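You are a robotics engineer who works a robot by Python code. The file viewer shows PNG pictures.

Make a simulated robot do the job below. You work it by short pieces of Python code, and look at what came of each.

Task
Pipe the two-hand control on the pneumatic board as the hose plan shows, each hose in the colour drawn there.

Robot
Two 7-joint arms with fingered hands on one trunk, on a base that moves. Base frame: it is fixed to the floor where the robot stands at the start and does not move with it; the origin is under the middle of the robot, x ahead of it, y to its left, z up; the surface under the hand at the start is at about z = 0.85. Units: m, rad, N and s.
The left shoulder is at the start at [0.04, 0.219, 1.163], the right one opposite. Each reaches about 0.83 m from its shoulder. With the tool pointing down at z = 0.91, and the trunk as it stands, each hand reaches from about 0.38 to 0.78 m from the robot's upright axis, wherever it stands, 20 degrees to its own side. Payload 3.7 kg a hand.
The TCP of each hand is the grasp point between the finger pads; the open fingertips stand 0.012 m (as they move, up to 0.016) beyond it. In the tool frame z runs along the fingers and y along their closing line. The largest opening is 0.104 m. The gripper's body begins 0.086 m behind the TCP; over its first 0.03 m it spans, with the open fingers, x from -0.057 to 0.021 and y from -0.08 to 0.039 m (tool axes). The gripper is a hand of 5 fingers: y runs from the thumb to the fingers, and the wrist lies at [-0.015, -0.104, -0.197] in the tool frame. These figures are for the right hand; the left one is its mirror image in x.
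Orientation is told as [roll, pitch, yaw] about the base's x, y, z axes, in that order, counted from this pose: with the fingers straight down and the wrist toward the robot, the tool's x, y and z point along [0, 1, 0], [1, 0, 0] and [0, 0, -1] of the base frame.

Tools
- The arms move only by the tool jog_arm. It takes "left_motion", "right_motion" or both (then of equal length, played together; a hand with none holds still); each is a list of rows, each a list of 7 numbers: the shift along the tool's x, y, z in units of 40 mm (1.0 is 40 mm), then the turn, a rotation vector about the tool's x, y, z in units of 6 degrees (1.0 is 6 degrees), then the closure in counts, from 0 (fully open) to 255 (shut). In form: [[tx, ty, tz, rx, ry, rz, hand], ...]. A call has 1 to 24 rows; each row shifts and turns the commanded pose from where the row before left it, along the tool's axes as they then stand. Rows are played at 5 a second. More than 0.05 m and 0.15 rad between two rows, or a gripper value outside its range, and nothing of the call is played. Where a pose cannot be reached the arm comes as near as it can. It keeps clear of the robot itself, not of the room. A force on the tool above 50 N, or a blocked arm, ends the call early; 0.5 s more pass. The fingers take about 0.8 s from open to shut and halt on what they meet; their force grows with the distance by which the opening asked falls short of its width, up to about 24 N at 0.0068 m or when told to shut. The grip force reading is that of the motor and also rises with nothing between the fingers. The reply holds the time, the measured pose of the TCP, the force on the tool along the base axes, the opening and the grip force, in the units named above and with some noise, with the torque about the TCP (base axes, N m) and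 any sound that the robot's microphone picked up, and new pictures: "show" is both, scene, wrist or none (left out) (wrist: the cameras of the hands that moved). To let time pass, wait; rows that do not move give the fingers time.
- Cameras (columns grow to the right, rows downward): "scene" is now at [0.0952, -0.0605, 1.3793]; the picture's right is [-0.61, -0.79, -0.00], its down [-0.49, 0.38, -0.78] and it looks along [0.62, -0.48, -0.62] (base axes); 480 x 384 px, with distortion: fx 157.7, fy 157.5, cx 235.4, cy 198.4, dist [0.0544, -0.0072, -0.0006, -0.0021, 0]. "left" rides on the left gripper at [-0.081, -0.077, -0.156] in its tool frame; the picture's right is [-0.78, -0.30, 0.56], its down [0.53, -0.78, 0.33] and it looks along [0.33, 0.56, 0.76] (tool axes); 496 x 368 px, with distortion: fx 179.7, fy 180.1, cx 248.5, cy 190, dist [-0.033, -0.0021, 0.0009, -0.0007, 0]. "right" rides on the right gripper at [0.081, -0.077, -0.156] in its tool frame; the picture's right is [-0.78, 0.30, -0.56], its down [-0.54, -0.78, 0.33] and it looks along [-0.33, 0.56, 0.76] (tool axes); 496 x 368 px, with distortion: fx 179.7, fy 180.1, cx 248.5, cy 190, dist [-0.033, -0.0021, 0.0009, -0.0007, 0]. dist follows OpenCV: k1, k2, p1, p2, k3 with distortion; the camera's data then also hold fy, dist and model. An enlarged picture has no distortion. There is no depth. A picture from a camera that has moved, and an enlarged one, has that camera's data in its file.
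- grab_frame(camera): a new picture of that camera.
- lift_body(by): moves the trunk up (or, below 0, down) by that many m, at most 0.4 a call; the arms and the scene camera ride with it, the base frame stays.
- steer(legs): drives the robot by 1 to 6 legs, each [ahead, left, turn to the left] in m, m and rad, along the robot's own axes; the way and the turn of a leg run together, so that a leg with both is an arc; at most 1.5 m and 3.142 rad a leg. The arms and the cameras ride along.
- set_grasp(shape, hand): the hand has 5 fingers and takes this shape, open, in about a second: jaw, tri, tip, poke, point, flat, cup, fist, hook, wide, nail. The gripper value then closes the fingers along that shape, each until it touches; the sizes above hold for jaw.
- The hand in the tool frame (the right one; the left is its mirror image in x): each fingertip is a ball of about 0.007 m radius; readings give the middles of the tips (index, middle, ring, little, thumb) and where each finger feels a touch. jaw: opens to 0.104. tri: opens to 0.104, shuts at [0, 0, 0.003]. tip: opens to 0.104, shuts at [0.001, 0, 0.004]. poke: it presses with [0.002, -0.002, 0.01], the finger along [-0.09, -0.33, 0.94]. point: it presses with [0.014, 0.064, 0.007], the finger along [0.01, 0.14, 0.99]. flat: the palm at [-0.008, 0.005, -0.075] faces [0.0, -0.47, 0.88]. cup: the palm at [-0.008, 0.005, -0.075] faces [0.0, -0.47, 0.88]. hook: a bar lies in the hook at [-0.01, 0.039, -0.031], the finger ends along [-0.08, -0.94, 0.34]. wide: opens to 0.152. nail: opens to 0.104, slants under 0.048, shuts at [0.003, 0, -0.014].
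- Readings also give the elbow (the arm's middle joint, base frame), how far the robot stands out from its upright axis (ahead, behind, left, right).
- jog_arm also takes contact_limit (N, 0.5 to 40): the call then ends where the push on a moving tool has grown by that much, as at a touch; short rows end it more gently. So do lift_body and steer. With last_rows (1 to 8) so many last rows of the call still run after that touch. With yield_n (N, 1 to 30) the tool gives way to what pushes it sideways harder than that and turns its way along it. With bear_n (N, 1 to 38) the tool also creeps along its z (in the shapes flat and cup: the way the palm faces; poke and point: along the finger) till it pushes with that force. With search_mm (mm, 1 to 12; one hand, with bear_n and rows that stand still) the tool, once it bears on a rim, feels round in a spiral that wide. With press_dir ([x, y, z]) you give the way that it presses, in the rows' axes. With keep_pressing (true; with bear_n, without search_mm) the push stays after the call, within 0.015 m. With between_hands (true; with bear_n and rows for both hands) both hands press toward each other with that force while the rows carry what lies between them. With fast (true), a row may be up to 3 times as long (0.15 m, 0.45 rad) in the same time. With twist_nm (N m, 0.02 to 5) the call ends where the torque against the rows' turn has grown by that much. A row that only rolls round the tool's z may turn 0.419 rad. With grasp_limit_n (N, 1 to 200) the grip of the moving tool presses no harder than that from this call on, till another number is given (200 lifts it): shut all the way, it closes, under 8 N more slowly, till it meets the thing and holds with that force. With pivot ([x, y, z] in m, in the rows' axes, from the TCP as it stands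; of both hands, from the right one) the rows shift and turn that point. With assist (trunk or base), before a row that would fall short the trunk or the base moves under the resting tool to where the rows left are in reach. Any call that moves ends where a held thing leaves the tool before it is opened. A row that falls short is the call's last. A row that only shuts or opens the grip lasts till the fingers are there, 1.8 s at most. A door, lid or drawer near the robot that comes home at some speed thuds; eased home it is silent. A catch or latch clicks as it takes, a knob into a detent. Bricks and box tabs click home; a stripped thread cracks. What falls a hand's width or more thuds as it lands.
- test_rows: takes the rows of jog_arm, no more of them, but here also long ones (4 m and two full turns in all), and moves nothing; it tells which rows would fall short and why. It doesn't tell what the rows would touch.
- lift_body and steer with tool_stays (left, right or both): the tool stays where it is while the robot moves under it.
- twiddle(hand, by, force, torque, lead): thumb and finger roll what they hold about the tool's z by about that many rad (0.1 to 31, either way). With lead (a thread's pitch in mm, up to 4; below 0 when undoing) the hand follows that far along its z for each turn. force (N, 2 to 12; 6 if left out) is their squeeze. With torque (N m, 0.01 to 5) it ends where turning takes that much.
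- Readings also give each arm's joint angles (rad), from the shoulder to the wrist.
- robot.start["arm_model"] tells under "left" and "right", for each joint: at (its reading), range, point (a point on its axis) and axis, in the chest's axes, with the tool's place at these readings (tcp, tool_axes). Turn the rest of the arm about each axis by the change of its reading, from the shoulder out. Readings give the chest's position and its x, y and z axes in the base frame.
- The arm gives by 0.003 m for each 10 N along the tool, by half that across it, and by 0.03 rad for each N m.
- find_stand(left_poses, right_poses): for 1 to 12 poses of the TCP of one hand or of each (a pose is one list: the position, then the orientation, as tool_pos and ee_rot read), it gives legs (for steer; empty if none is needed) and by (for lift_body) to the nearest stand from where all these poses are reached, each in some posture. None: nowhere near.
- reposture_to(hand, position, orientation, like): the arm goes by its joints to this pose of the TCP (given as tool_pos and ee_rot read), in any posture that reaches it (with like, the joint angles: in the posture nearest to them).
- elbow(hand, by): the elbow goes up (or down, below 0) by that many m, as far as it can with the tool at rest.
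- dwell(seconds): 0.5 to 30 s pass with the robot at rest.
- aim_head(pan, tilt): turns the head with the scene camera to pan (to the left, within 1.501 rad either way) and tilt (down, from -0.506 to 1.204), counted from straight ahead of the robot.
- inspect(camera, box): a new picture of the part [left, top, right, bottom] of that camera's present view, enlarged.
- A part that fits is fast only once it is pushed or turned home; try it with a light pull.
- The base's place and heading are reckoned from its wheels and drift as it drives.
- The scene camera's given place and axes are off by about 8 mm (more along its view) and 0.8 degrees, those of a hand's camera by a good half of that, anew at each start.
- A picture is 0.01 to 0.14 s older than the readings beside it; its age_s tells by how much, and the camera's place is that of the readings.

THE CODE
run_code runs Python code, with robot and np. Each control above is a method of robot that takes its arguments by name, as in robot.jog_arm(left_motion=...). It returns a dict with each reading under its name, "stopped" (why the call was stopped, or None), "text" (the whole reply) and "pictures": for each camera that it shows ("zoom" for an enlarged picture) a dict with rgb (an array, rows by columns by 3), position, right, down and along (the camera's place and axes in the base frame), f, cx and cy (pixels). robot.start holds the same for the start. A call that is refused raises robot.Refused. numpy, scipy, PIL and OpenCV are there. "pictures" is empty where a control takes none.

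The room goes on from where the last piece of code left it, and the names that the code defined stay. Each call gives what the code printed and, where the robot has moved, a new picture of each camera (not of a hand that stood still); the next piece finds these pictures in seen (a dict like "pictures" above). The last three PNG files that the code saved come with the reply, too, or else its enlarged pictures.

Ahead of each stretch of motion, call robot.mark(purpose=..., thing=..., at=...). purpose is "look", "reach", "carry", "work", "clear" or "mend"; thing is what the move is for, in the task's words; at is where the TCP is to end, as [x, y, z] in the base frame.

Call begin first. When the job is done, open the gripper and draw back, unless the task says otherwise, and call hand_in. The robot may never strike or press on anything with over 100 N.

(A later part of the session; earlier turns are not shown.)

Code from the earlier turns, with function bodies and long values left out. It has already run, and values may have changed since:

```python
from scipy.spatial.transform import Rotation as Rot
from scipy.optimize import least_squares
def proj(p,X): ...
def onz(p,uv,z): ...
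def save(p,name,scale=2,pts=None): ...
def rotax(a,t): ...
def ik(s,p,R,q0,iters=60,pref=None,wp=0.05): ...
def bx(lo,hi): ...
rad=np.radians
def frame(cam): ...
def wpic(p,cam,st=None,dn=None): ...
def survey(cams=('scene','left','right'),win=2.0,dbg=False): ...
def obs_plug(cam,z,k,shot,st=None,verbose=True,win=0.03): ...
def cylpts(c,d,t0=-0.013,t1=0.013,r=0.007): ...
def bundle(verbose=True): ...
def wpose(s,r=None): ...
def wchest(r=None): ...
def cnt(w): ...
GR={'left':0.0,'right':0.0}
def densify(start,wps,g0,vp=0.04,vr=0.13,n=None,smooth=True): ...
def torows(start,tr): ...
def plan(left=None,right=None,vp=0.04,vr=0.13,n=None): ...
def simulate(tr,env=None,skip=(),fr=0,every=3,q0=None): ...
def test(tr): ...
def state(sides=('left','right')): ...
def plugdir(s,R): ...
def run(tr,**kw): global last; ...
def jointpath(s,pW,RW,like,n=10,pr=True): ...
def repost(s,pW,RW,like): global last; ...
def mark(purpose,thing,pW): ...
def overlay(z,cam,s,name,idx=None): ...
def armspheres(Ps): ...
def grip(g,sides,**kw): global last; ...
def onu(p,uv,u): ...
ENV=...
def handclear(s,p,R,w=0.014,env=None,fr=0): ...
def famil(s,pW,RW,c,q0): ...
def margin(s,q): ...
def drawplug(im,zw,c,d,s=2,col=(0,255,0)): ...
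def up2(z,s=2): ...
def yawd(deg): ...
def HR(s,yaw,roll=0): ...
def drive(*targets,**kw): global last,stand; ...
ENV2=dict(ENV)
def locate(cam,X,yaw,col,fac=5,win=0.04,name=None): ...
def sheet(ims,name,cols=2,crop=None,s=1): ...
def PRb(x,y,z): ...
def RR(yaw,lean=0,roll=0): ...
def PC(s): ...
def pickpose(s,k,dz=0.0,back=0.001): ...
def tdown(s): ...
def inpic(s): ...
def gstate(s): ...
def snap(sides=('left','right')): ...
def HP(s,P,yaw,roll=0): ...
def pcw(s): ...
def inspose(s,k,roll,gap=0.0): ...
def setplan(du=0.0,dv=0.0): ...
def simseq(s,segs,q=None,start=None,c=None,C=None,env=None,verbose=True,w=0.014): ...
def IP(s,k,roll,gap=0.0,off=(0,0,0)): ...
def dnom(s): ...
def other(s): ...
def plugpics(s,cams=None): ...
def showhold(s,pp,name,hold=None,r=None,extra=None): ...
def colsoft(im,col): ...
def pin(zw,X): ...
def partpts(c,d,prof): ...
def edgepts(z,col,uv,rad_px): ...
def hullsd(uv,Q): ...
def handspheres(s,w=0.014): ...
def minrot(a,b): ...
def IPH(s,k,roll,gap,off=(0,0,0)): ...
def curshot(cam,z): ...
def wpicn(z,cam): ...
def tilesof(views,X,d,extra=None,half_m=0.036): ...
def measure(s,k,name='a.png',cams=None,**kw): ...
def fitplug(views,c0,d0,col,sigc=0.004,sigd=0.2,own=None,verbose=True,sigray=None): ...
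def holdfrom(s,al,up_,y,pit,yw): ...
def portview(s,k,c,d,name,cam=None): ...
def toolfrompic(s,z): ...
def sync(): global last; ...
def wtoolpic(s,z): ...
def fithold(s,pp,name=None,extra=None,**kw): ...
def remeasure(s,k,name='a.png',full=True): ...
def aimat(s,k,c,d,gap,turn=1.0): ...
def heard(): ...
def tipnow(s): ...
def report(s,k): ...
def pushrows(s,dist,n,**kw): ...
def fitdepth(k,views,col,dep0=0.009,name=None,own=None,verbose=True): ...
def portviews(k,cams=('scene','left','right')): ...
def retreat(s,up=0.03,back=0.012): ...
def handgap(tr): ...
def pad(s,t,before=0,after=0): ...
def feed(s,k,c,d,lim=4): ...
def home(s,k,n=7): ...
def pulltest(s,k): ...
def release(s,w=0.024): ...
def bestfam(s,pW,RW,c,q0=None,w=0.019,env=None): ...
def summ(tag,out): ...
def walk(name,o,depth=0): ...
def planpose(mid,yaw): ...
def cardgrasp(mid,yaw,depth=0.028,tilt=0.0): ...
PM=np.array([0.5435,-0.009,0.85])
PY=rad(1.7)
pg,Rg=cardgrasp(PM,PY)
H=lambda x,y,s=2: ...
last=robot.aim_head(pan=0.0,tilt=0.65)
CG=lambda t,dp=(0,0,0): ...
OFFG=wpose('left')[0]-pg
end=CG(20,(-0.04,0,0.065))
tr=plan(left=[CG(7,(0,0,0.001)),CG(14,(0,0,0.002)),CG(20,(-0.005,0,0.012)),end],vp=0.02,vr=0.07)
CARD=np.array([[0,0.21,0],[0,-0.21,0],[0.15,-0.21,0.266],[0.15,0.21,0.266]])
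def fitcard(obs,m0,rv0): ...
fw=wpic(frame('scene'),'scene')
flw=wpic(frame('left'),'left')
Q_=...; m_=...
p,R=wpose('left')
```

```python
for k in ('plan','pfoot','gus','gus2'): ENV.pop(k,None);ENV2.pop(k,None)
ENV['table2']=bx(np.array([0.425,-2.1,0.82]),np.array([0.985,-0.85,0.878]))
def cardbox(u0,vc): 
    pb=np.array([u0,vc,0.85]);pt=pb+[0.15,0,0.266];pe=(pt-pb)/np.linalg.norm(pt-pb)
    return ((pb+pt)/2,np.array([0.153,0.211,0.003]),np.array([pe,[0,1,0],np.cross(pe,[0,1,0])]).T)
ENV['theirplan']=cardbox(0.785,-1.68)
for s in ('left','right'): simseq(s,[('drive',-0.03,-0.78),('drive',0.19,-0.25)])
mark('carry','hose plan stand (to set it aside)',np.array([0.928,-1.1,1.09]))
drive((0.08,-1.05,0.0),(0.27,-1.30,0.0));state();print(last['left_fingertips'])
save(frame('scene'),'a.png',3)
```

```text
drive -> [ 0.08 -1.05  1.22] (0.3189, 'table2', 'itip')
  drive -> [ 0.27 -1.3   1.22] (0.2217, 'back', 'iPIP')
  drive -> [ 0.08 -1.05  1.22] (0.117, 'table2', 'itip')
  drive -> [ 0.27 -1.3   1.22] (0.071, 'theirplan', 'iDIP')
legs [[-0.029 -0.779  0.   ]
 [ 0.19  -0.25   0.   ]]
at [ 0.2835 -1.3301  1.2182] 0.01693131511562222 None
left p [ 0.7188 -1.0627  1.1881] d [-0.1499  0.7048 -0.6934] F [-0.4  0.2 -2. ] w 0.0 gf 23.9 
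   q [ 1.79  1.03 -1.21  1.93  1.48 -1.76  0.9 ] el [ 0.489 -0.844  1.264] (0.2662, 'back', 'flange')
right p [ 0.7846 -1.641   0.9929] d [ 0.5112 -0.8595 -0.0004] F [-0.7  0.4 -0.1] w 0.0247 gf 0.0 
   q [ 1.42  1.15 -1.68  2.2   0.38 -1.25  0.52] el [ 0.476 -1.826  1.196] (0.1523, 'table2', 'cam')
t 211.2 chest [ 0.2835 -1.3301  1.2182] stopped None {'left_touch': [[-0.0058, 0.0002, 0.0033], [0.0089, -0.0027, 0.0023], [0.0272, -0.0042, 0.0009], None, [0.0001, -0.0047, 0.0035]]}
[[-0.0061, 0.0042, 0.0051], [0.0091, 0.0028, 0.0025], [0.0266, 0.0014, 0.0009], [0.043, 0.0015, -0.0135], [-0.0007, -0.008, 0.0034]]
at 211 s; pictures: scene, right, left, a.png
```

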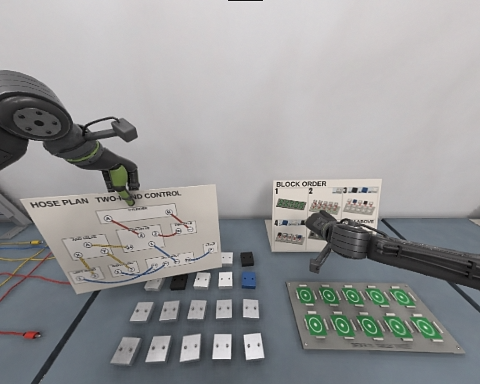

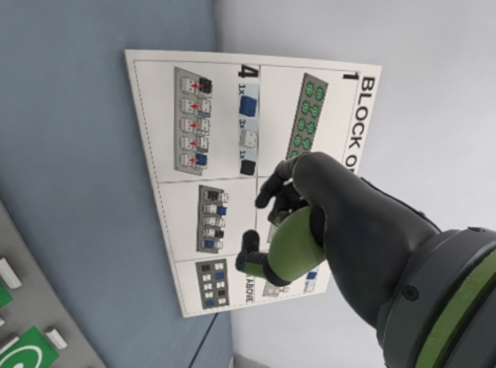

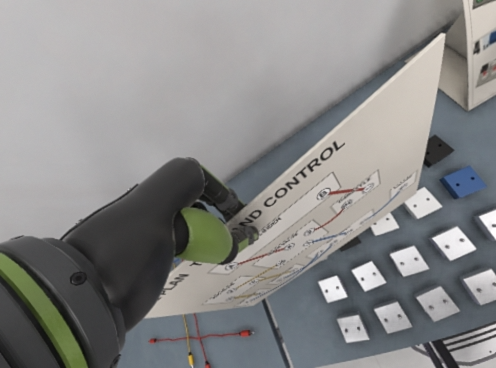

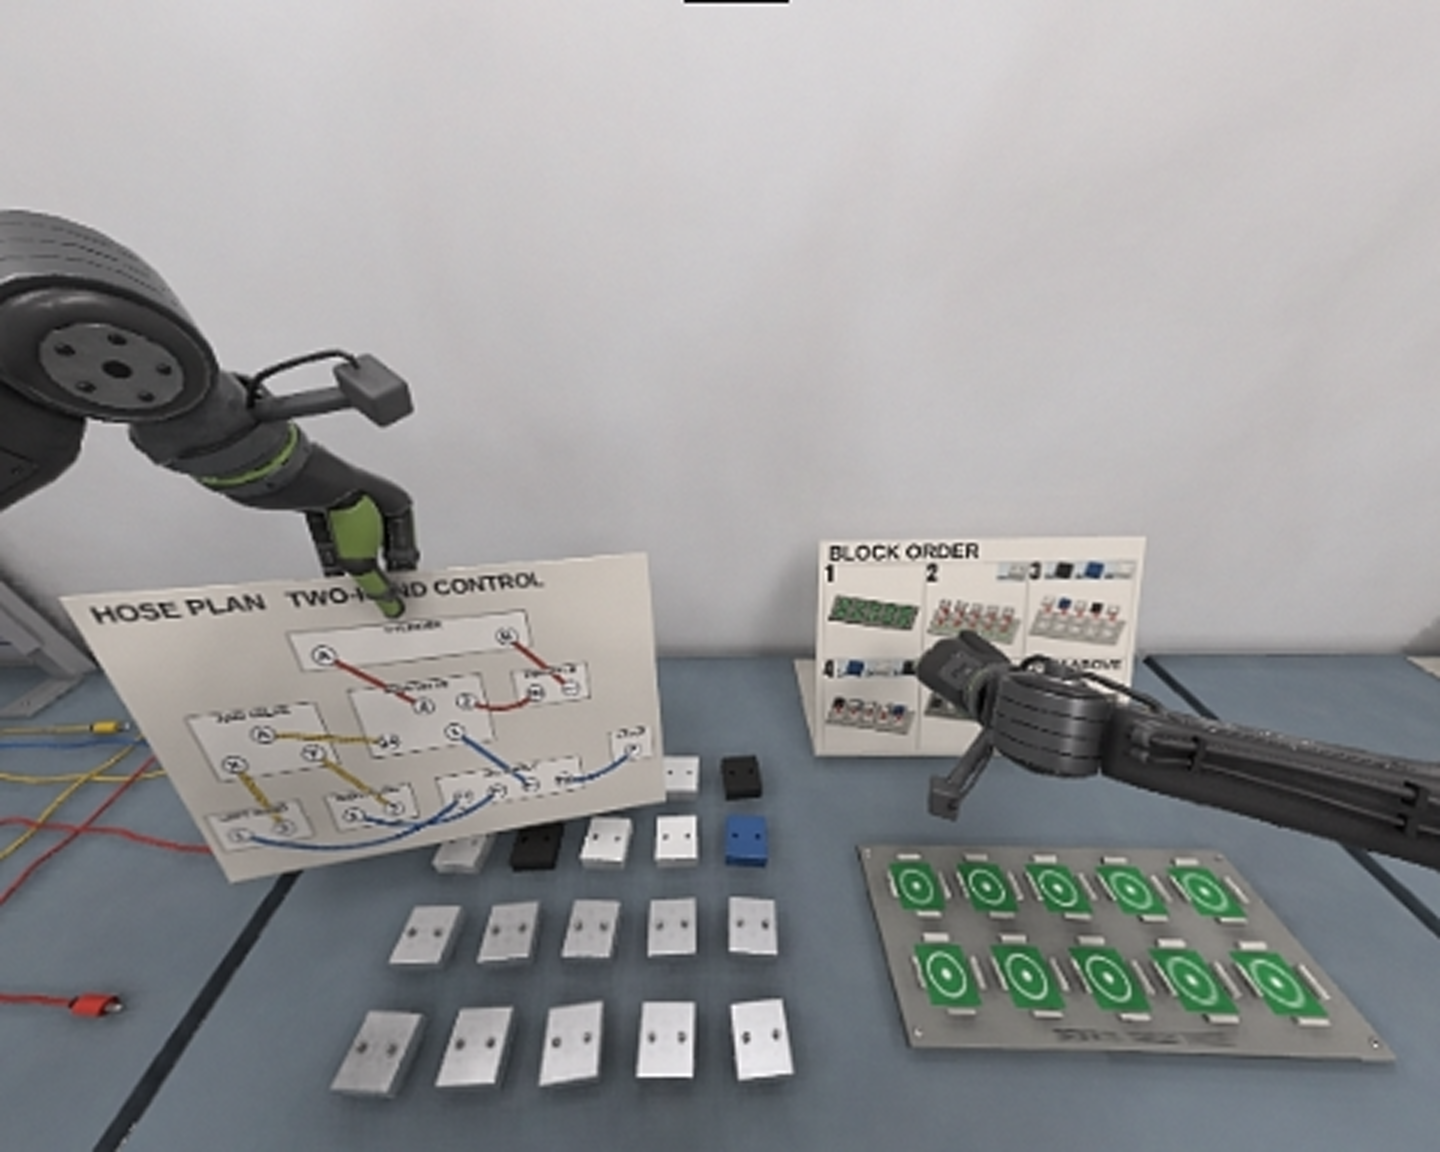

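```python
fw=wpic(frame('scene'),'scene');flw=wpic(frame('left'),'left');frw=wpic(frame('right'),'right')
for n_,a_,z_ in (('black back',(722,757),.872),('black back',(758,757),.872),('white back',(697,758),.872),('edge',(680,657),.85),('edge',(1300,657),.85),('edge',(100,657),.85),('their bl',(814,756),.85),('their foot',(795,660),.85),('gap',(275,915),.85),('gap',(115,1150),.85)):
    print(n_,onz(fw,H(*a_,3),z_))
print('left cam: black back',onz(flw,(435,135),.872),'their bl',onz(flw,(468,111),.85),'edge',onz(flw,(300,127),.85),onz(flw,(400,59),.85))
print('right cam: their bl',onz(frw,(124,50),.85),'br',onz(frw,(184,317),.85),'edge',onz(frw,(214,20),.85),onz(frw,(232,345),.85))
m_,Q_=fitcard([(fw,3,H(59,597,3)),(fw,2,H(646,553,3)),(fw,1,H(665,801,3)),(fw,0,H(231,883,3)),(flw,2,(444,34)),(flw,1,(418,194))],[0.65,-1.06,0.92],[0,-0.3,0])
p,R=wpose('left');print('TCP in card frame',Q_.T@(p-m_));CH=(Q_.T@(p-m_),Q_.T@R)
```

```text
black back [ 0.7813 -1.3439  0.872 ]
black back [ 0.7817 -1.3931  0.872 ]
white back [ 0.7796 -1.3097  0.872 ]
edge [ 0.9972 -1.2732  0.85  ]
edge [ 1.0089 -2.3131  0.85  ]
edge [ 1.0018 -0.3009  0.85  ]
their bl [ 0.7991 -1.4751  0.85  ]
their foot [ 0.9907 -1.4751  0.85  ]
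gap [ 0.6097 -0.8654  0.85  ]
gap [ 0.4514 -0.8632  0.85  ]
left cam: black back [ 0.7819 -1.3918  0.872 ] their bl [ 0.7975 -1.48    0.85  ] edge [ 1.0043 -1.177   0.85  ] [ 1.0028 -1.4731  0.85  ]
right cam: their bl [ 0.7994 -1.4761  0.85  ] br [ 0.8096 -1.9101  0.85  ] edge [ 0.9931 -1.3802  0.85  ] [ 1.0132 -2.406   0.85  ]
mid [ 0.6488 -1.0723  0.9197] roll,pitch,yaw [  0.8 -15.2  10.6] rms px 0.9742011381898665
TCP in card frame [0.1387 0.0001 0.2404]
at 211 s; pictures: none, as the robot has not moved
```

```python
def cardhold(mid,pitch,yaw,hp=None):
    """hand pose for the held card with its bottom front middle at mid; hp: pitch used for the hand's own orientation"""
    Q=Rot.from_euler('xyz',[0,pitch,yaw],degrees=True).as_matrix();Qh=Rot.from_euler('xyz',[0,pitch if hp is None else hp,yaw],degrees=True).as_matrix()
    return np.array(mid)+Q@CH[0],Qh@CH[1]
PARK=np.array([0.801,-1.11,0.85])
ENV['back']=bx(np.array([1.005,-3,0]),np.array([1.1,1,3]))
a1=cardhold(PARK+[-0.03,0,0.06],-15.2,2);a2=cardhold(PARK+[0,0,0.035],-15.2,0.6);a3=cardhold(PARK,-15.2,0.6);a4=cardhold(PARK,0,0.6,-11)
simseq('left',[[a1,a2],[a3],[a4]],w=0.01)
tr=plan(left=[a1,a2],vp=0.025,vr=0.06);test(tr);run(tr,contact_limit=5) if False else run(tr);state(('left',))
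save(frame('scene'),'a.png',3)
```

```text
left n7 [ 1.7   0.64 -1.29  1.32  1.35 -1.52  0.51] el [ 0.58 -0.93  1.26] min|q6| 1.52 lim 0.27 dq 0.13 e 0.000 (0.0789, 'back', 'iPIP') (0.1254, 'back', 'flange')
  left n3 [ 1.64  0.67 -1.31  1.37  1.32 -1.46  0.54] el [ 0.58 -0.92  1.24] min|q6| 1.46 lim 0.51 dq 0.02 e 0.000 (0.0789, 'back', 'iPIP') (0.1254, 'back', 'flange')
  left n3 [ 1.64  0.41 -1.33  0.82  1.34 -1.4   0.26] el [ 0.61 -0.99  1.24] min|q6| 1.40 lim 0.57 dq 0.22 e 0.000 (0.0081, 'back', 'iPIP') (0.0476, 'back', 'flange')
every row is in reach
left fingertips at the last pose, as now bent (base frame): [[0.504, -1.332, 1.148], [0.51, -1.319, 1.15], [0.516, -1.301, 1.152], [0.525, -1.288, 1.166], [0.496, -1.323, 1.152]]
left p [ 0.8723 -1.108   1.1528] d [-0.0309  0.7094 -0.7041] F [-0.1 -0.  -2.4] w 0.0 gf 23.9 
   q [ 1.7   0.65 -1.29  1.32  1.35 -1.52  0.51] el [ 0.577 -0.927  1.258] (0.1264, 'back', 'flange')
t 213.6 chest [ 0.2827 -1.3296  1.219 ] stopped None {'left_touch': [[-0.0074, 0.0008, 0.0038], [0.0096, -0.0024, 0.0025], [0.0252, -0.0047, -0.0003], None, [-0.0003, -0.004, 0.0028]]}
at 214 s; pictures: scene, left, a.png
```

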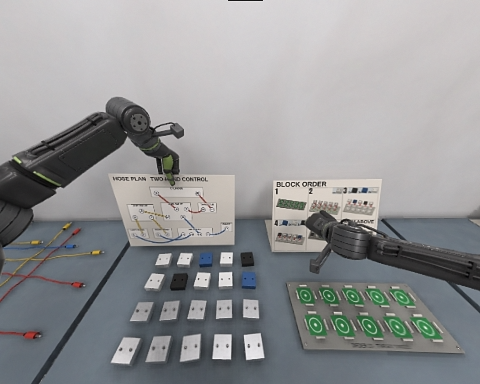

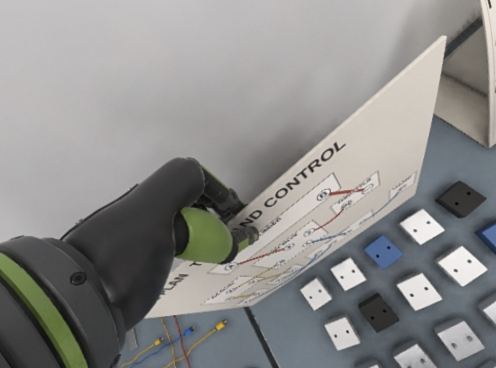

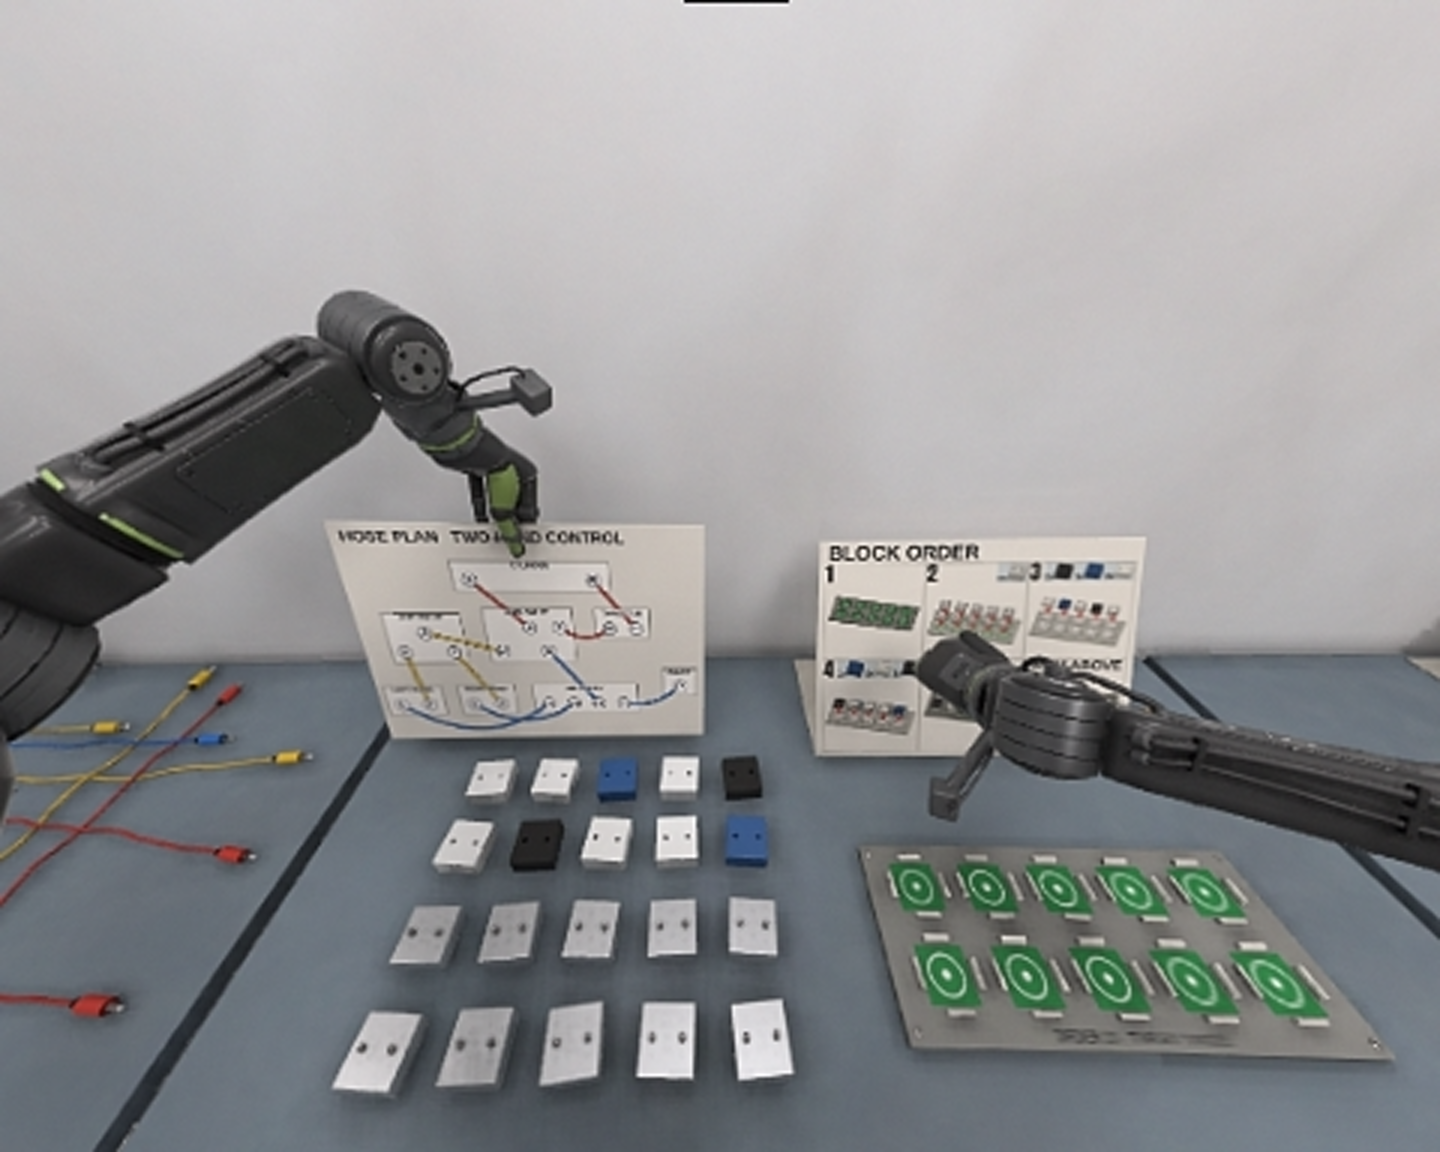

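```python
fw=wpic(frame('scene'),'scene');flw=wpic(frame('left'),'left')
m_,Q_=fitcard([(fw,3,H(324,520,3)),(fw,2,H(705,525,3)),(fw,1,H(704,733,3)),(fw,0,H(392,739,3)),(flw,2,(446,36)),(flw,1,(416,195))],[0.8,-1.1,0.88],[0,-0.3,0])
a3=cardhold(PARK+[0,0,0.0005],-15.2,0.6)
run(plan(left=[a3],vp=0.012));state(('left',))
run(plan(left=[cardhold(PARK,-10,0.6,-14.5),cardhold(PARK,-5,0.6,-13.7),cardhold(PARK+[0,0,-0.0005],0,0.6,-13)],vp=0.012),contact_limit=5);state(('left',))
save(frame('scene'),'a.png',3)
```

```text
mid [ 0.8019 -1.1081  0.8841] roll,pitch,yaw [  0.2 -15.4   0.3] rms px 0.8349314676933663
left p [ 0.8722 -1.1085  1.1195] d [-0.0185  0.7104 -0.7035] F [ 0.  -0.1 -2.6] w 0.0 gf 24.3 
   q [ 1.63  0.68 -1.3   1.38  1.31 -1.46  0.53] el [ 0.574 -0.919  1.24 ] (0.1275, 'back', 'flange')
t 215.1 chest [ 0.2828 -1.3296  1.2191] stopped None {'left_touch': [[-0.0058, -0.0004, 0.0038], [0.0102, -0.0022, 0.003], [0.0261, -0.0034, 0.0003], None, [-0.0004, -0.004, 0.0031]]}
STOPPED stopped in row 4 (left hand): the force on the tool changed by as much as was asked; the commanded pose now lies on the row's line, as far along as the tool got
left p [ 0.8925 -1.1096  1.1145] d [-0.0277  0.7088 -0.7049] F [ 0.6  0.8 -0.6] w 0.0 gf 24.6 
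   q [ 1.63  0.61 -1.3   1.25  1.31 -1.45  0.46] el [ 0.585 -0.936  1.239] (0.1045, 'back', 'flange')
t 216.9 chest [ 0.2825 -1.3295  1.219 ] stopped stopped in row 4 (left hand): the force on the tool changed by as much as was asked; the commanded pose now lies on the row's line, as far along as the tool got {'left_touch': [[-0.0068, 0.0003, 0.0038], [0.0102, -0.0024, 0.0022], [0.0266, -0.0045, 0.0], [0.0415, -0.0035, -0.0138], [0.0004, -0.0029, 0.0027]]}
at 217 s; pictures: scene, left, a.png
```

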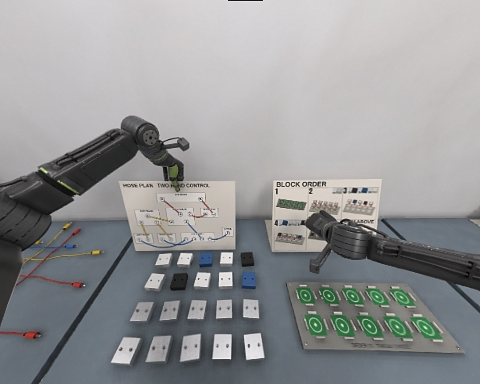

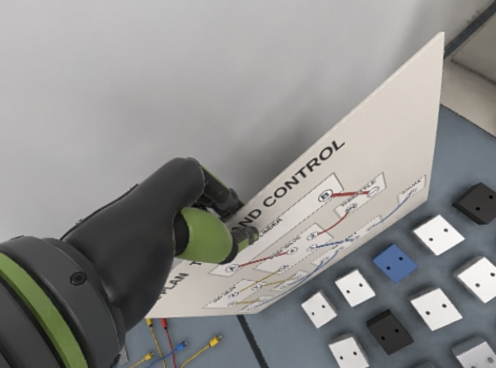

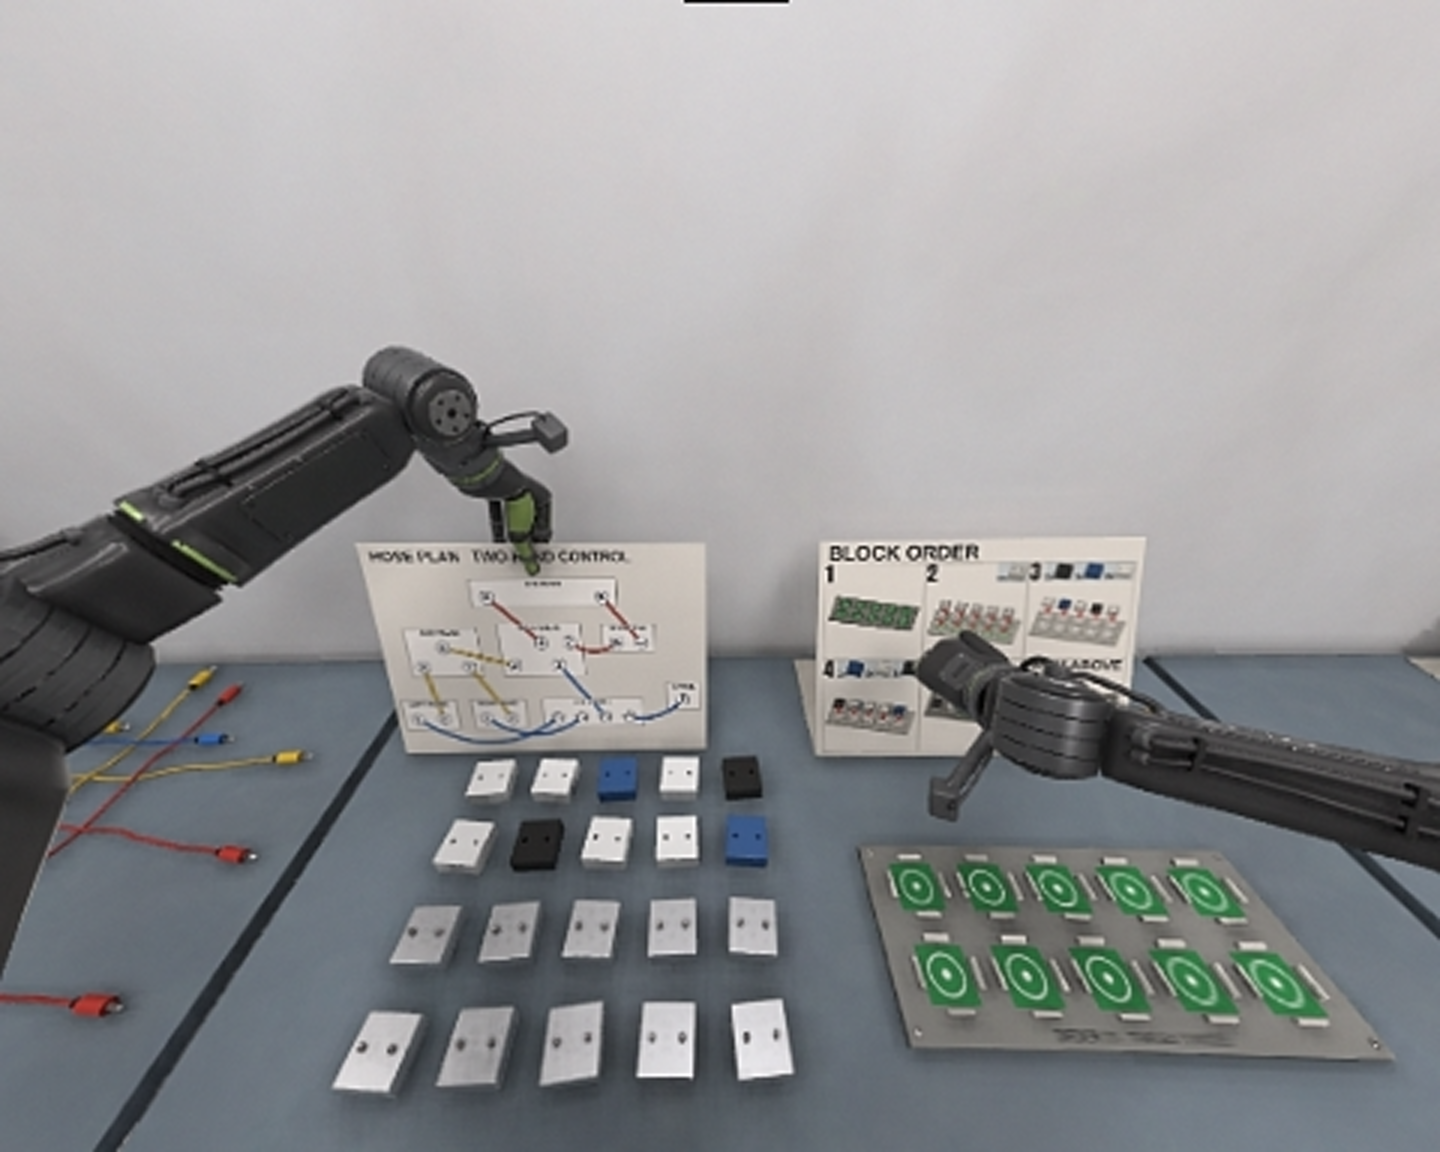

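```python
fw=wpic(frame('scene'),'scene');flw=wpic(frame('left'),'left')
m_,Q_=fitcard([(fw,3,H(356,543,3)),(fw,2,H(706,543,3)),(fw,1,H(706,748,3)),(fw,0,H(408,753,3)),(flw,2,(443,32)),(flw,1,(428,197))],[0.8,-1.1,0.85],[0,-0.2,0])
p,R=wpose('left');pit=Rot.from_matrix(Q_).as_euler('xyz',degrees=True)[1];m_[2]=0.85;print('TCP in card',Q_.T@(p-m_))
wp=[(m_+rotax([0,1,0],rad(-pit*f_))@(p-m_)+[0,0,0.0008],rotax([0,1,0],rad(1.5*f_))@R) for f_ in (0.33,0.66,1.0)]
print(wp[-1][0]);run(plan(left=wp,vp=0.012));state(('left',))
save(frame('scene'),'a.png',3)
```

```text
mid [ 0.8051 -1.1145  0.8472] roll,pitch,yaw [ -0.9 -11.6   0.6] rms px 1.1552506714551423
TCP in card [0.1389 0.     0.2415]
[ 0.944  -1.1096  1.0923]
left p [ 0.9432 -1.1085  1.093 ] d [-0.0597  0.7085 -0.7032] F [-4.   1.4  3.1] w 0.0 gf 23.7 
   q [ 1.62  0.42 -1.29  0.84  1.31 -1.39  0.26] el [ 0.612 -0.991  1.239] (0.0495, 'back', 'flange')
t 218.7 chest [ 0.2816 -1.3295  1.2194] stopped None {'left_touch': [[-0.0094, 0.0042, -0.015], [0.0113, 0.0404, -0.0809], [0.0271, -0.0039, -0.0013], [0.0417, -0.0017, -0.0137], [0.0002, -0.0065, 0.0047]]}
at 219 s; pictures: scene, left, a.png
```

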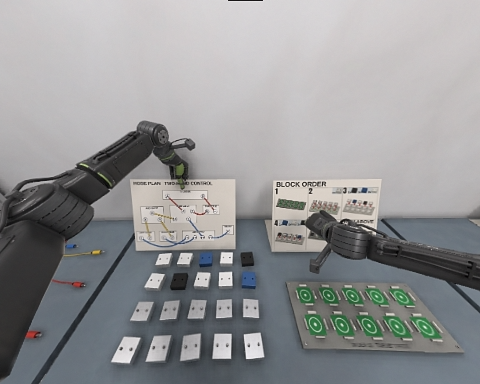

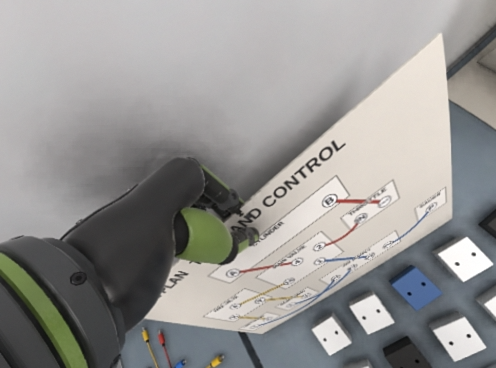

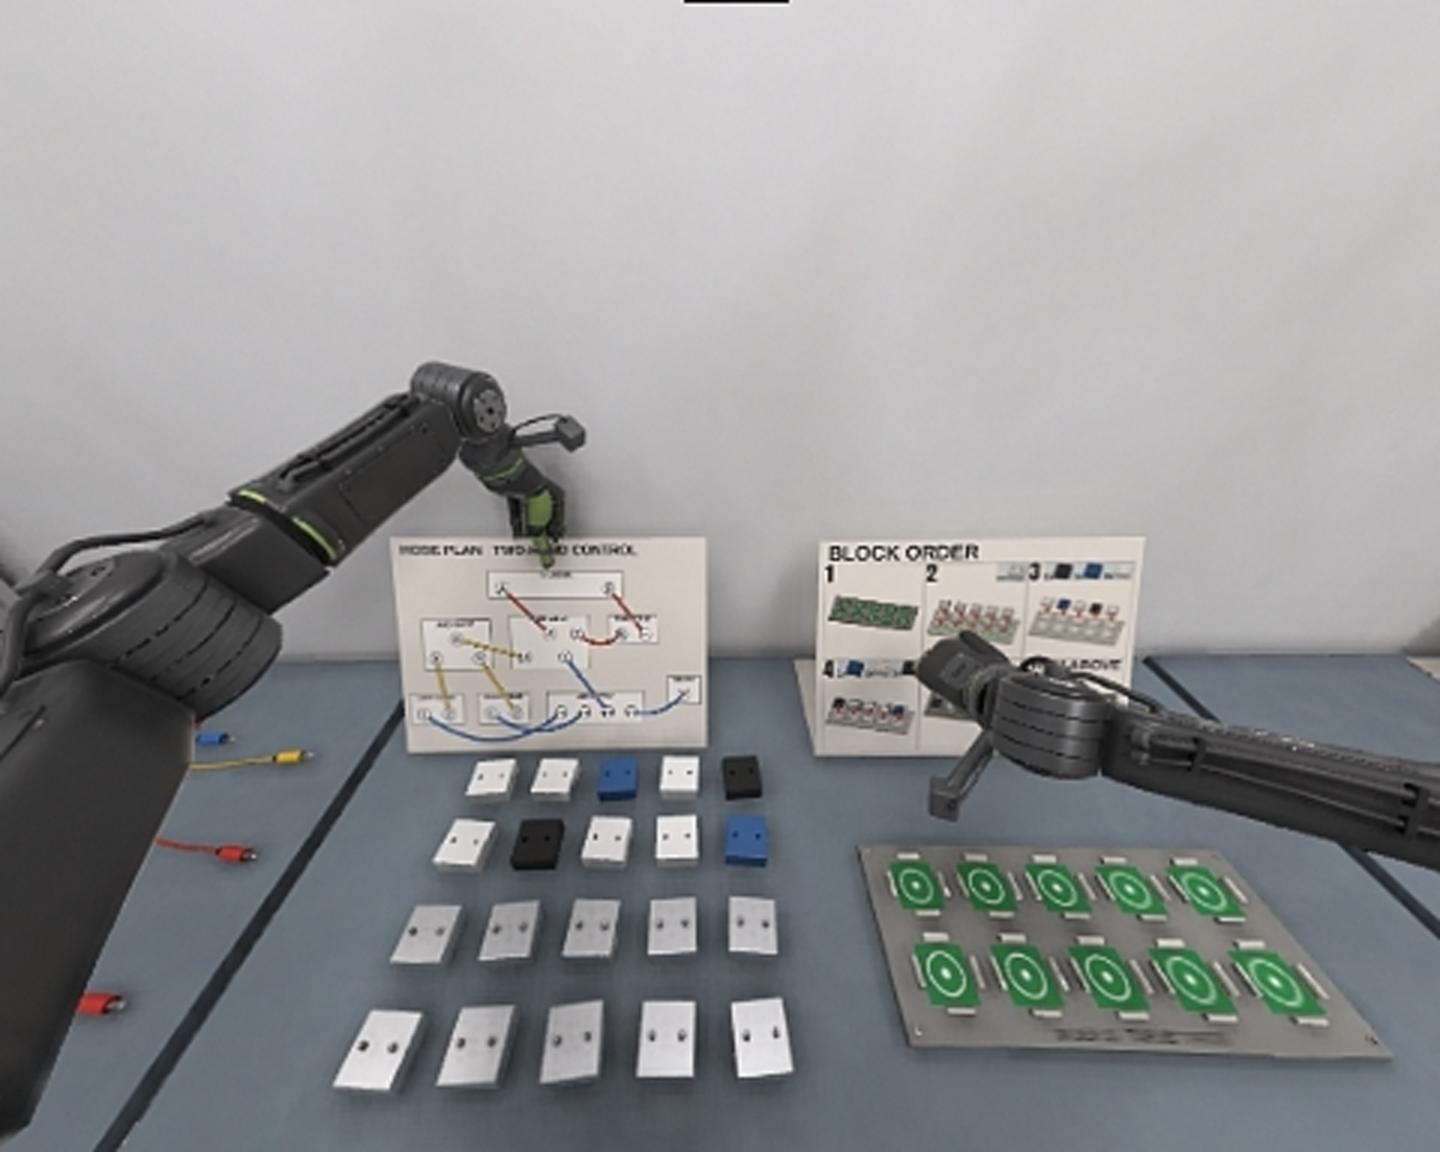

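```python
p,R=wpose('left');PARKGRIP=(p.copy(),R.copy());R2=rotax([0,1,0],rad(-8))@R
mark('clear','hose plan stand',p+[-0.12,0,0.06])
g=cnt(0.03)
run({'left':[(p+[-0.001,0,0.002],rotax([0,1,0],rad(-3))@R,cnt(0.012)),(p+[-0.001,0,0.005],rotax([0,1,0],rad(-6))@R,cnt(0.024)),(p+[0,0,0.012],R2,g),(p+[0.002,0,0.024],R2,g),(p+[0.003,0,0.04],R2,g),(p+[-0.008,0,0.055],R2,g),(p+[-0.04,0,0.065],R2,g),(p+[-0.075,0,0.065],R2,g),(p+[-0.095,0,0.065],R2,g)]});state(('left',))
save(frame('scene'),'a.png',3)
```

```text
left p [ 0.8481 -1.1082  1.1534] d [ 0.0459  0.7118 -0.7008] F [-0.2  0.2 -1. ] w 0.0312 gf 0.1 
   q [ 1.66  0.76 -1.25  1.56  1.28 -1.48  0.62] el [ 0.556 -0.897  1.246] (0.1626, 'back', 'flange')
t 220.9 chest [ 0.2833 -1.3284  1.2186] stopped None {}
at 221 s; pictures: scene, left, a.png
```

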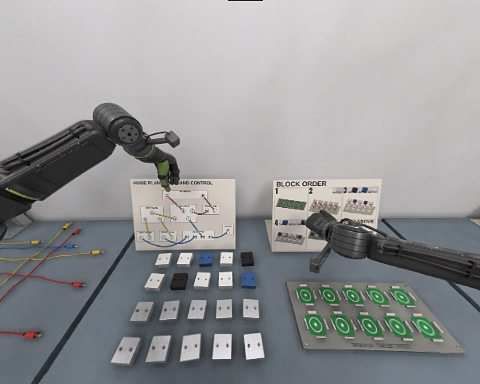

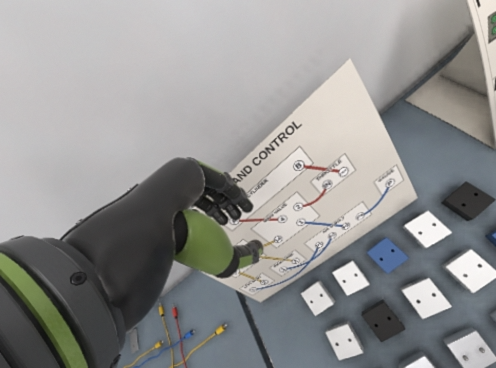

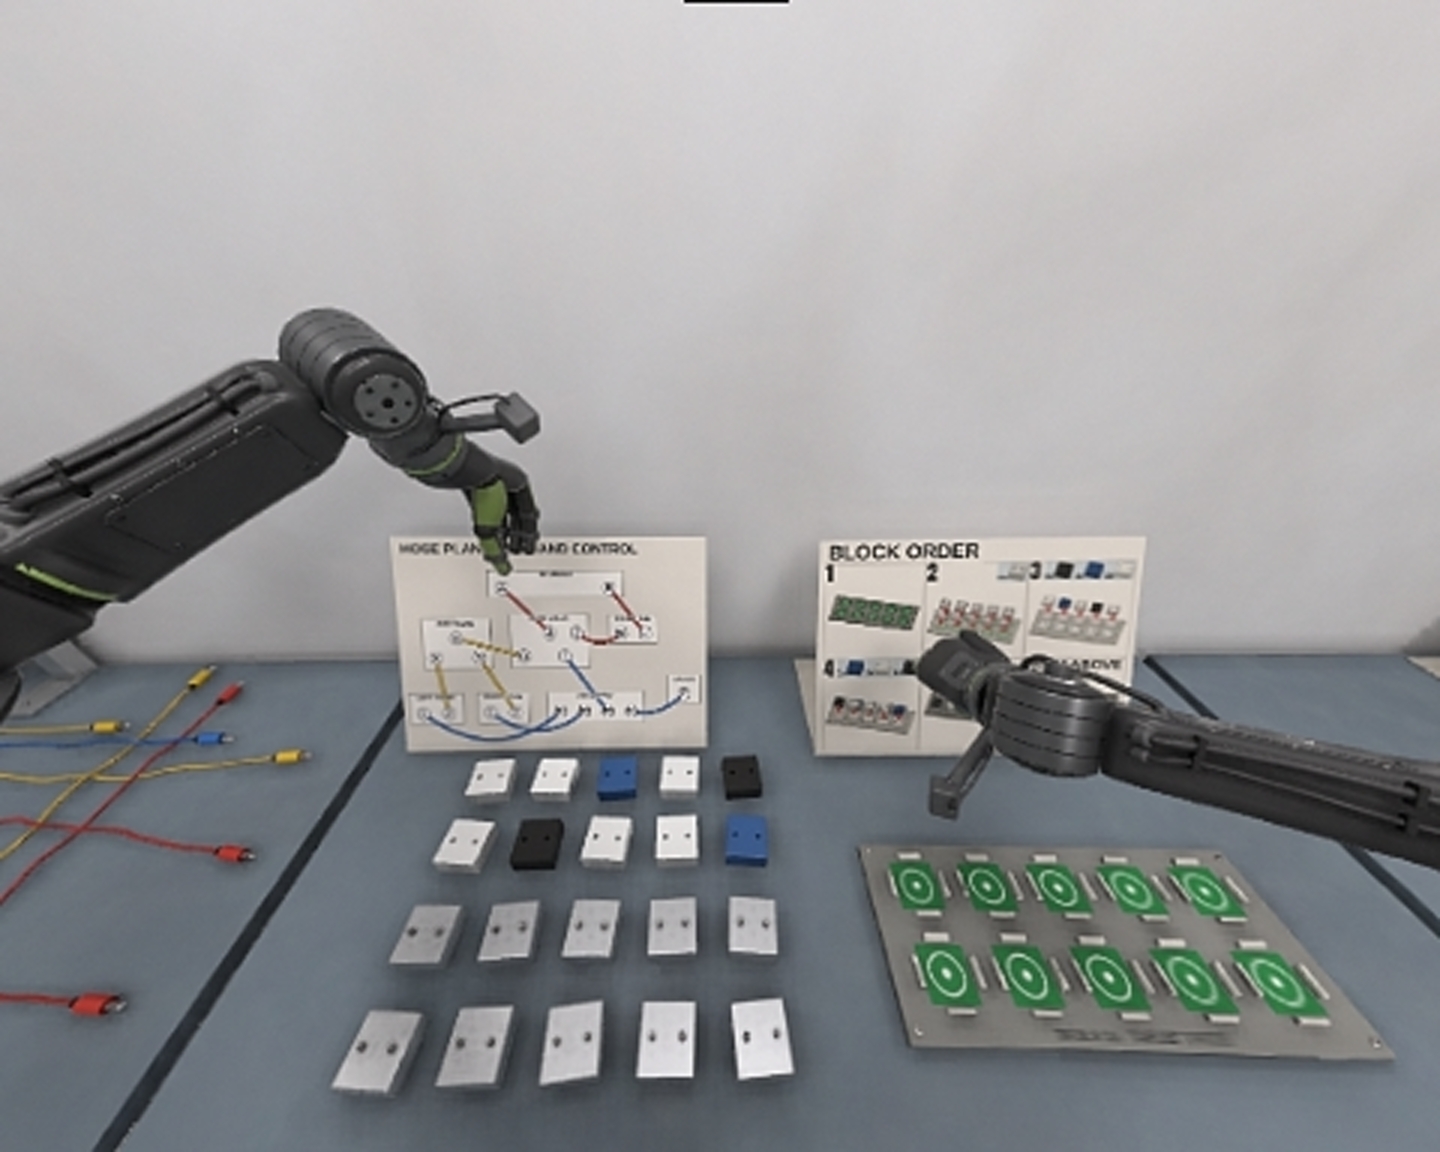

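```python
ENV['parked']=cardbox(0.80,-1.11)
c,C=wchest();ST=np.array([0.26,0.02]);offs=np.r_[c[:2]-ST,0]
lw=HP('left',np.array([0.745,0.30,1.08])+offs,85,0)+(cnt(0.024),);rw=HP('right',np.array([0.70,-0.25,1.12])+offs,-20,0)+(cnt(0.024),)
pl=pickpose('left','Dl',0.05)
q=simseq('left',[[lw],('drive',-0.2,0.28),('drive',0.02,0.55),('drive',0.157,0.52),[pl],[pickpose('left','Dl')],[pickpose('left','Dl',0.05),HP('left',[0.79,0.29,0.97],50,0),IP('left','L1',0,0.03)],[IP('left','L1',0,-0.013)]],w=0.019)
q=simseq('right',[[rw],('drive',-0.2,0.28),('drive',0.02,0.55),('drive',0.157,0.52),[HP('right',[0.78,-0.10,0.92],-90)],[HP('right',[0.78,-0.10,0.857],-90)],[HP('right',[0.78,-0.10,0.90],-90),HP('right',[0.78,-0.06,0.97],-45),IP('right','P1',0,0.03)],[IP('right','P1',0,-0.013)]],w=0.019)
```

```text
left n9 [ 1.65  0.82 -1.65  2.1   0.67 -1.84  0.78] el [ 0.55 -0.88  1.23] min|q6| 1.50 lim 0.17 dq 0.09 e 0.000 (0.0793, 'parked', 'iDIP') (0.1687, 'back', 'flange')
  drive -> [ 0.08 -1.05  1.22] (0.2098, 'table2', 'itip')
  drive -> [ 0.1  -0.5   1.22] (0.2223, 'table', 'itip')
  drive -> [0.26 0.02 1.22] (0.0842, 'and', 'iPIP')
  left n7 [ 1.34  0.66 -1.81  1.75  0.41 -1.65  1.02] el [0.55 0.43 1.15] min|q6| 1.65 lim 0.18 dq 0.08 e 0.000 (0.05, 'table', 'itip') (0.0861, 'table', 'cam')
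  left n3 [ 1.25  0.62 -1.85  1.65  0.35 -1.58  1.08] el [0.55 0.42 1.13] min|q6| 1.58 lim 0.38 dq 0.04 e 0.000 (-0.0, 'table', 'itip') (0.0361, 'table', 'cam')
  left n16 [ 2.02  0.91 -2.55  1.68  0.25  0.23  0.39] el [0.48 0.49 1.29] min|q6| 0.04 lim 0.02 dq 0.60 e 0.010 (0.0168, 'table', 'itip') (0.0468, 'wall', 'elbow')
  left n3 [ 1.95  0.8  -2.51  1.48  0.28  0.32  0.42] el [0.51 0.47 1.29] min|q6| 0.26 lim 0.04 dq 0.07 e 0.000 (0.0124, 'btnL', 'lPIP') (0.0734, 'LH', 'flange')
  right n8 [ 1.73  1.51 -1.56  2.33  1.26 -0.8  -0.49] el [ 0.37 -1.86  1.23] min|q6| 0.80 lim 0.17 dq 0.20 e 0.000 (0.0578, 'theirplan', 'iDIP') (0.159, 'table2', 'cam')
  drive -> [ 0.08 -1.05  1.22] (0.2343, 'table2', 'itip')
  drive -> [ 0.1  -0.5   1.22] (0.2432, 'table2', 'ttip')
  drive -> [0.26 0.02 1.22] (0.1667, 'gauge', 'rPIP')
  right n12 [ 1.25  0.28 -1.67  1.58  0.42 -1.9   1.02] el [ 0.6  -0.26  1.12] min|q6| 0.82 lim 0.11 dq 0.26 e 0.000 (0.0497, 'sup', 'iPIP') (0.0984, 'table', 'cam')
  right n3 [ 1.16  0.24 -1.73  1.45  0.35 -1.79  1.07] el [ 0.59 -0.25  1.09] min|q6| 1.79 lim 0.14 dq 0.05 e 0.000 (-0.0007, 'table', 'itip') (0.0354, 'table', 'cam')
  right n16 [ 1.65  0.61 -1.98  1.78  0.7  -0.39  0.  ] el [ 0.58 -0.36  1.23] min|q6| 0.39 lim 0.15 dq 0.16 e 0.000 (0.0157, 'table', 'itip') (0.0518, 'table', 'cam')
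  right n3 [ 1.73  0.51 -2.1   1.59  0.87 -0.23 -0.08] el [ 0.59 -0.33  1.25] min|q6| 0.23 lim 0.46 dq 0.07 e 0.000 (0.0146, 'sup', 'rPIP') (0.0572, 'main', 'flange')
at 221 s; pictures: none, as the robot has not moved
```

```python
q0=np.array([1.25,0.62,-1.85,1.65,0.35,-1.58,1.08])
for cc in ((0.26,0.02,1.22),(0.30,0.02,1.22),(0.30,0.02,1.14)):
  for roll in (-15,-30):
    print(cc,roll);qq,e=ik('left',pickpose('left','Dl')[0]-np.array(cc),pickpose('left','Dl')[1],q0)
    simseq('left',[[pickpose('left','Dl',0.05),HP('left',[0.79,0.29,0.97],50,roll*0.7),IP('left','L1',roll,0.03)],[IP('left','L1',roll,-0.013)]],q=qq,start=pickpose('left','Dl'),c=np.array(cc),C=np.eye(3))
```

```text
(0.26, 0.02, 1.22) -15
  left n16 [ 1.86  1.   -2.19  1.76  1.58 -0.38 -1.18] el [0.48 0.5  1.26] min|q6| 0.38 lim 0.36 dq 0.31 e 0.000 (0.0171, 'table', 'itip') (0.0532, 'table', 'cam')
  left n3 [ 1.77  0.91 -2.1   1.57  1.8  -0.41 -1.4 ] el [0.51 0.48 1.25] min|q6| 0.39 lim 0.40 dq 0.08 e 0.000 (0.0124, 'btnL', 'lPIP') (0.0628, 'and', 'flange')
(0.26, 0.02, 1.22) -30
  left n17 [ 1.74  0.95 -2.    1.81  1.19 -0.7  -0.95] el [0.5  0.49 1.25] min|q6| 0.70 lim 0.36 dq 0.19 e 0.000 (0.0166, 'table', 'itip') (0.0527, 'table', 'cam')
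  left n3 [ 1.72  0.85 -1.99  1.61  1.33 -0.66 -1.1 ] el [0.52 0.47 1.25] min|q6| 0.66 lim 0.57 dq 0.07 e 0.000 (0.0124, 'btnL', 'lPIP') (0.0573, 'and', 'flange')
(0.3, 0.02, 1.22) -15
  left n16 [ 1.89  1.1  -2.21  1.93  1.37 -0.41 -1.  ] el [0.49 0.52 1.26] min|q6| 0.41 lim 0.27 dq 0.26 e 0.000 (0.0171, 'table', 'itip') (0.0439, 'wall', 'elbow')
  left n3 [ 1.85  0.99 -2.19  1.75  1.59 -0.38 -1.19] el [0.52 0.5  1.26] min|q6| 0.38 lim 0.36 dq 0.08 e 0.000 (0.0124, 'btnL', 'lPIP') (0.0536, 'wall', 'elbow')
(0.3, 0.02, 1.22) -30
  left n17 [ 1.77  1.04 -2.02  1.98  1.09 -0.74 -0.85] el [0.51 0.51 1.25] min|q6| 0.74 lim 0.28 dq 0.18 e 0.000 (0.0166, 'table', 'itip') (0.0527, 'table', 'cam')
  left n3 [ 1.75  0.94 -2.01  1.8   1.21 -0.69 -0.96] el [0.54 0.49 1.25] min|q6| 0.69 lim 0.55 dq 0.06 e 0.000 (0.0124, 'btnL', 'lPIP') (0.0573, 'and', 'flange')
(0.3, 0.02, 1.14) -15
  left n16 [ 1.77  1.19 -1.78  1.96  1.52 -0.73 -1.13] el [0.47 0.53 1.16] min|q6| 0.73 lim 0.18 dq 0.24 e 0.000 (0.0171, 'table', 'itip') (0.0362, 'wall', 'elbow')
  left n3 [ 1.75  1.08 -1.77  1.78  1.61 -0.72 -1.23] el [0.5  0.51 1.17] min|q6| 0.72 lim 0.61 dq 0.06 e 0.000 (0.0124, 'btnL', 'lPIP') (0.0419, 'wall', 'elbow')
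(0.3, 0.02, 1.14) -30
  left n17 [ 1.77  1.09 -1.75  1.99  1.29 -0.97 -1.  ] el [0.5  0.51 1.17] min|q6| 0.97 lim 0.18 dq 0.18 e 0.000 (0.0166, 'table', 'itip') (0.052, 'wall', 'elbow')
  left n3 [ 1.75  0.99 -1.74  1.81  1.35 -0.94 -1.1 ] el [0.53 0.5  1.17] min|q6| 0.94 lim 0.58 dq 0.06 e 0.000 (0.0124, 'btnL', 'lPIP') (0.0573, 'and', 'flange')
at 221 s; pictures: none, as the robot has not moved
```

```python
ST=np.array([0.25,-0.01]);c,C=wchest();offs=np.r_[c[:2]-ST,0]
lw=HP('left',np.array([0.74,0.29,1.08])+offs,85,0)+(cnt(0.024),);rw=HP('right',np.array([0.68,-0.28,1.08])+offs,-35,0)+(cnt(0.024),)
mark('reach','blue hose (left plug)',pickpose('left','Dl')[0])
last=robot.set_grasp(shape='nail',hand='left');GR['left']=0.0
tr=plan(left=[lw],right=[rw]);simulate(tr,every=0);run(tr,grasp_limit_n=10)
drive((0.08,-1.05,0.0),(0.10,-0.5,0.0),(0.25,-0.01,0.0))
survey(win=5);bundle(False);survey(win=1.5);bundle(False);state();save(frame('scene'),'a.png',3)
```

```text
left worst (0.0523, 'parked', 'iDIP', 0)
right worst (0.0559, 'theirplan', 'iDIP', 0)
legs [[-0.198  0.282 -0.017]
 [ 0.02   0.55   0.   ]
 [ 0.15   0.49   0.   ]]
at [0.2429 0.017  1.2175] 0.027630931548587284 None
scene 16 ['L1', 'R1', 'R2', 'aX', 'aY', 'm14', 'cA', 'm4', 'm2', 'm1', 'tI', 'P1', 'P2', 'P3', 'cB', 'tO']
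left 1 ['L1']
right 8 ['P3', 'P2', 'P1', 'R1', 'm4', 'm2', 'tI', 'cB']
scene 0 []
left 0 []
right 0 []
left p [0.725  0.3138 1.07  ] d [ 0.065   0.9979 -0.0044] F [-0.1 -0.3  0.3] w 0.0247 gf 0.0 
   q [ 1.63  0.89 -1.62  2.09  0.65 -1.77  0.72] el [0.473 0.454 1.229] (0.1111, 'wall', 'elbow')
right p [ 0.6891 -0.2733  1.0719] d [ 0.8371 -0.5471 -0.0014] F [0.4 0.7 0. ] w 0.0247 gf 0.0 
   q [ 1.6   1.43 -1.57  2.47  0.77 -1.    0.07] el [ 0.368 -0.536  1.221] (0.2557, 'gauge', 'flange')
t 232.5 chest [ 0.2401 -0.0127  1.2175] stopped None {}
at 233 s; pictures: scene, right, left, a.png
```

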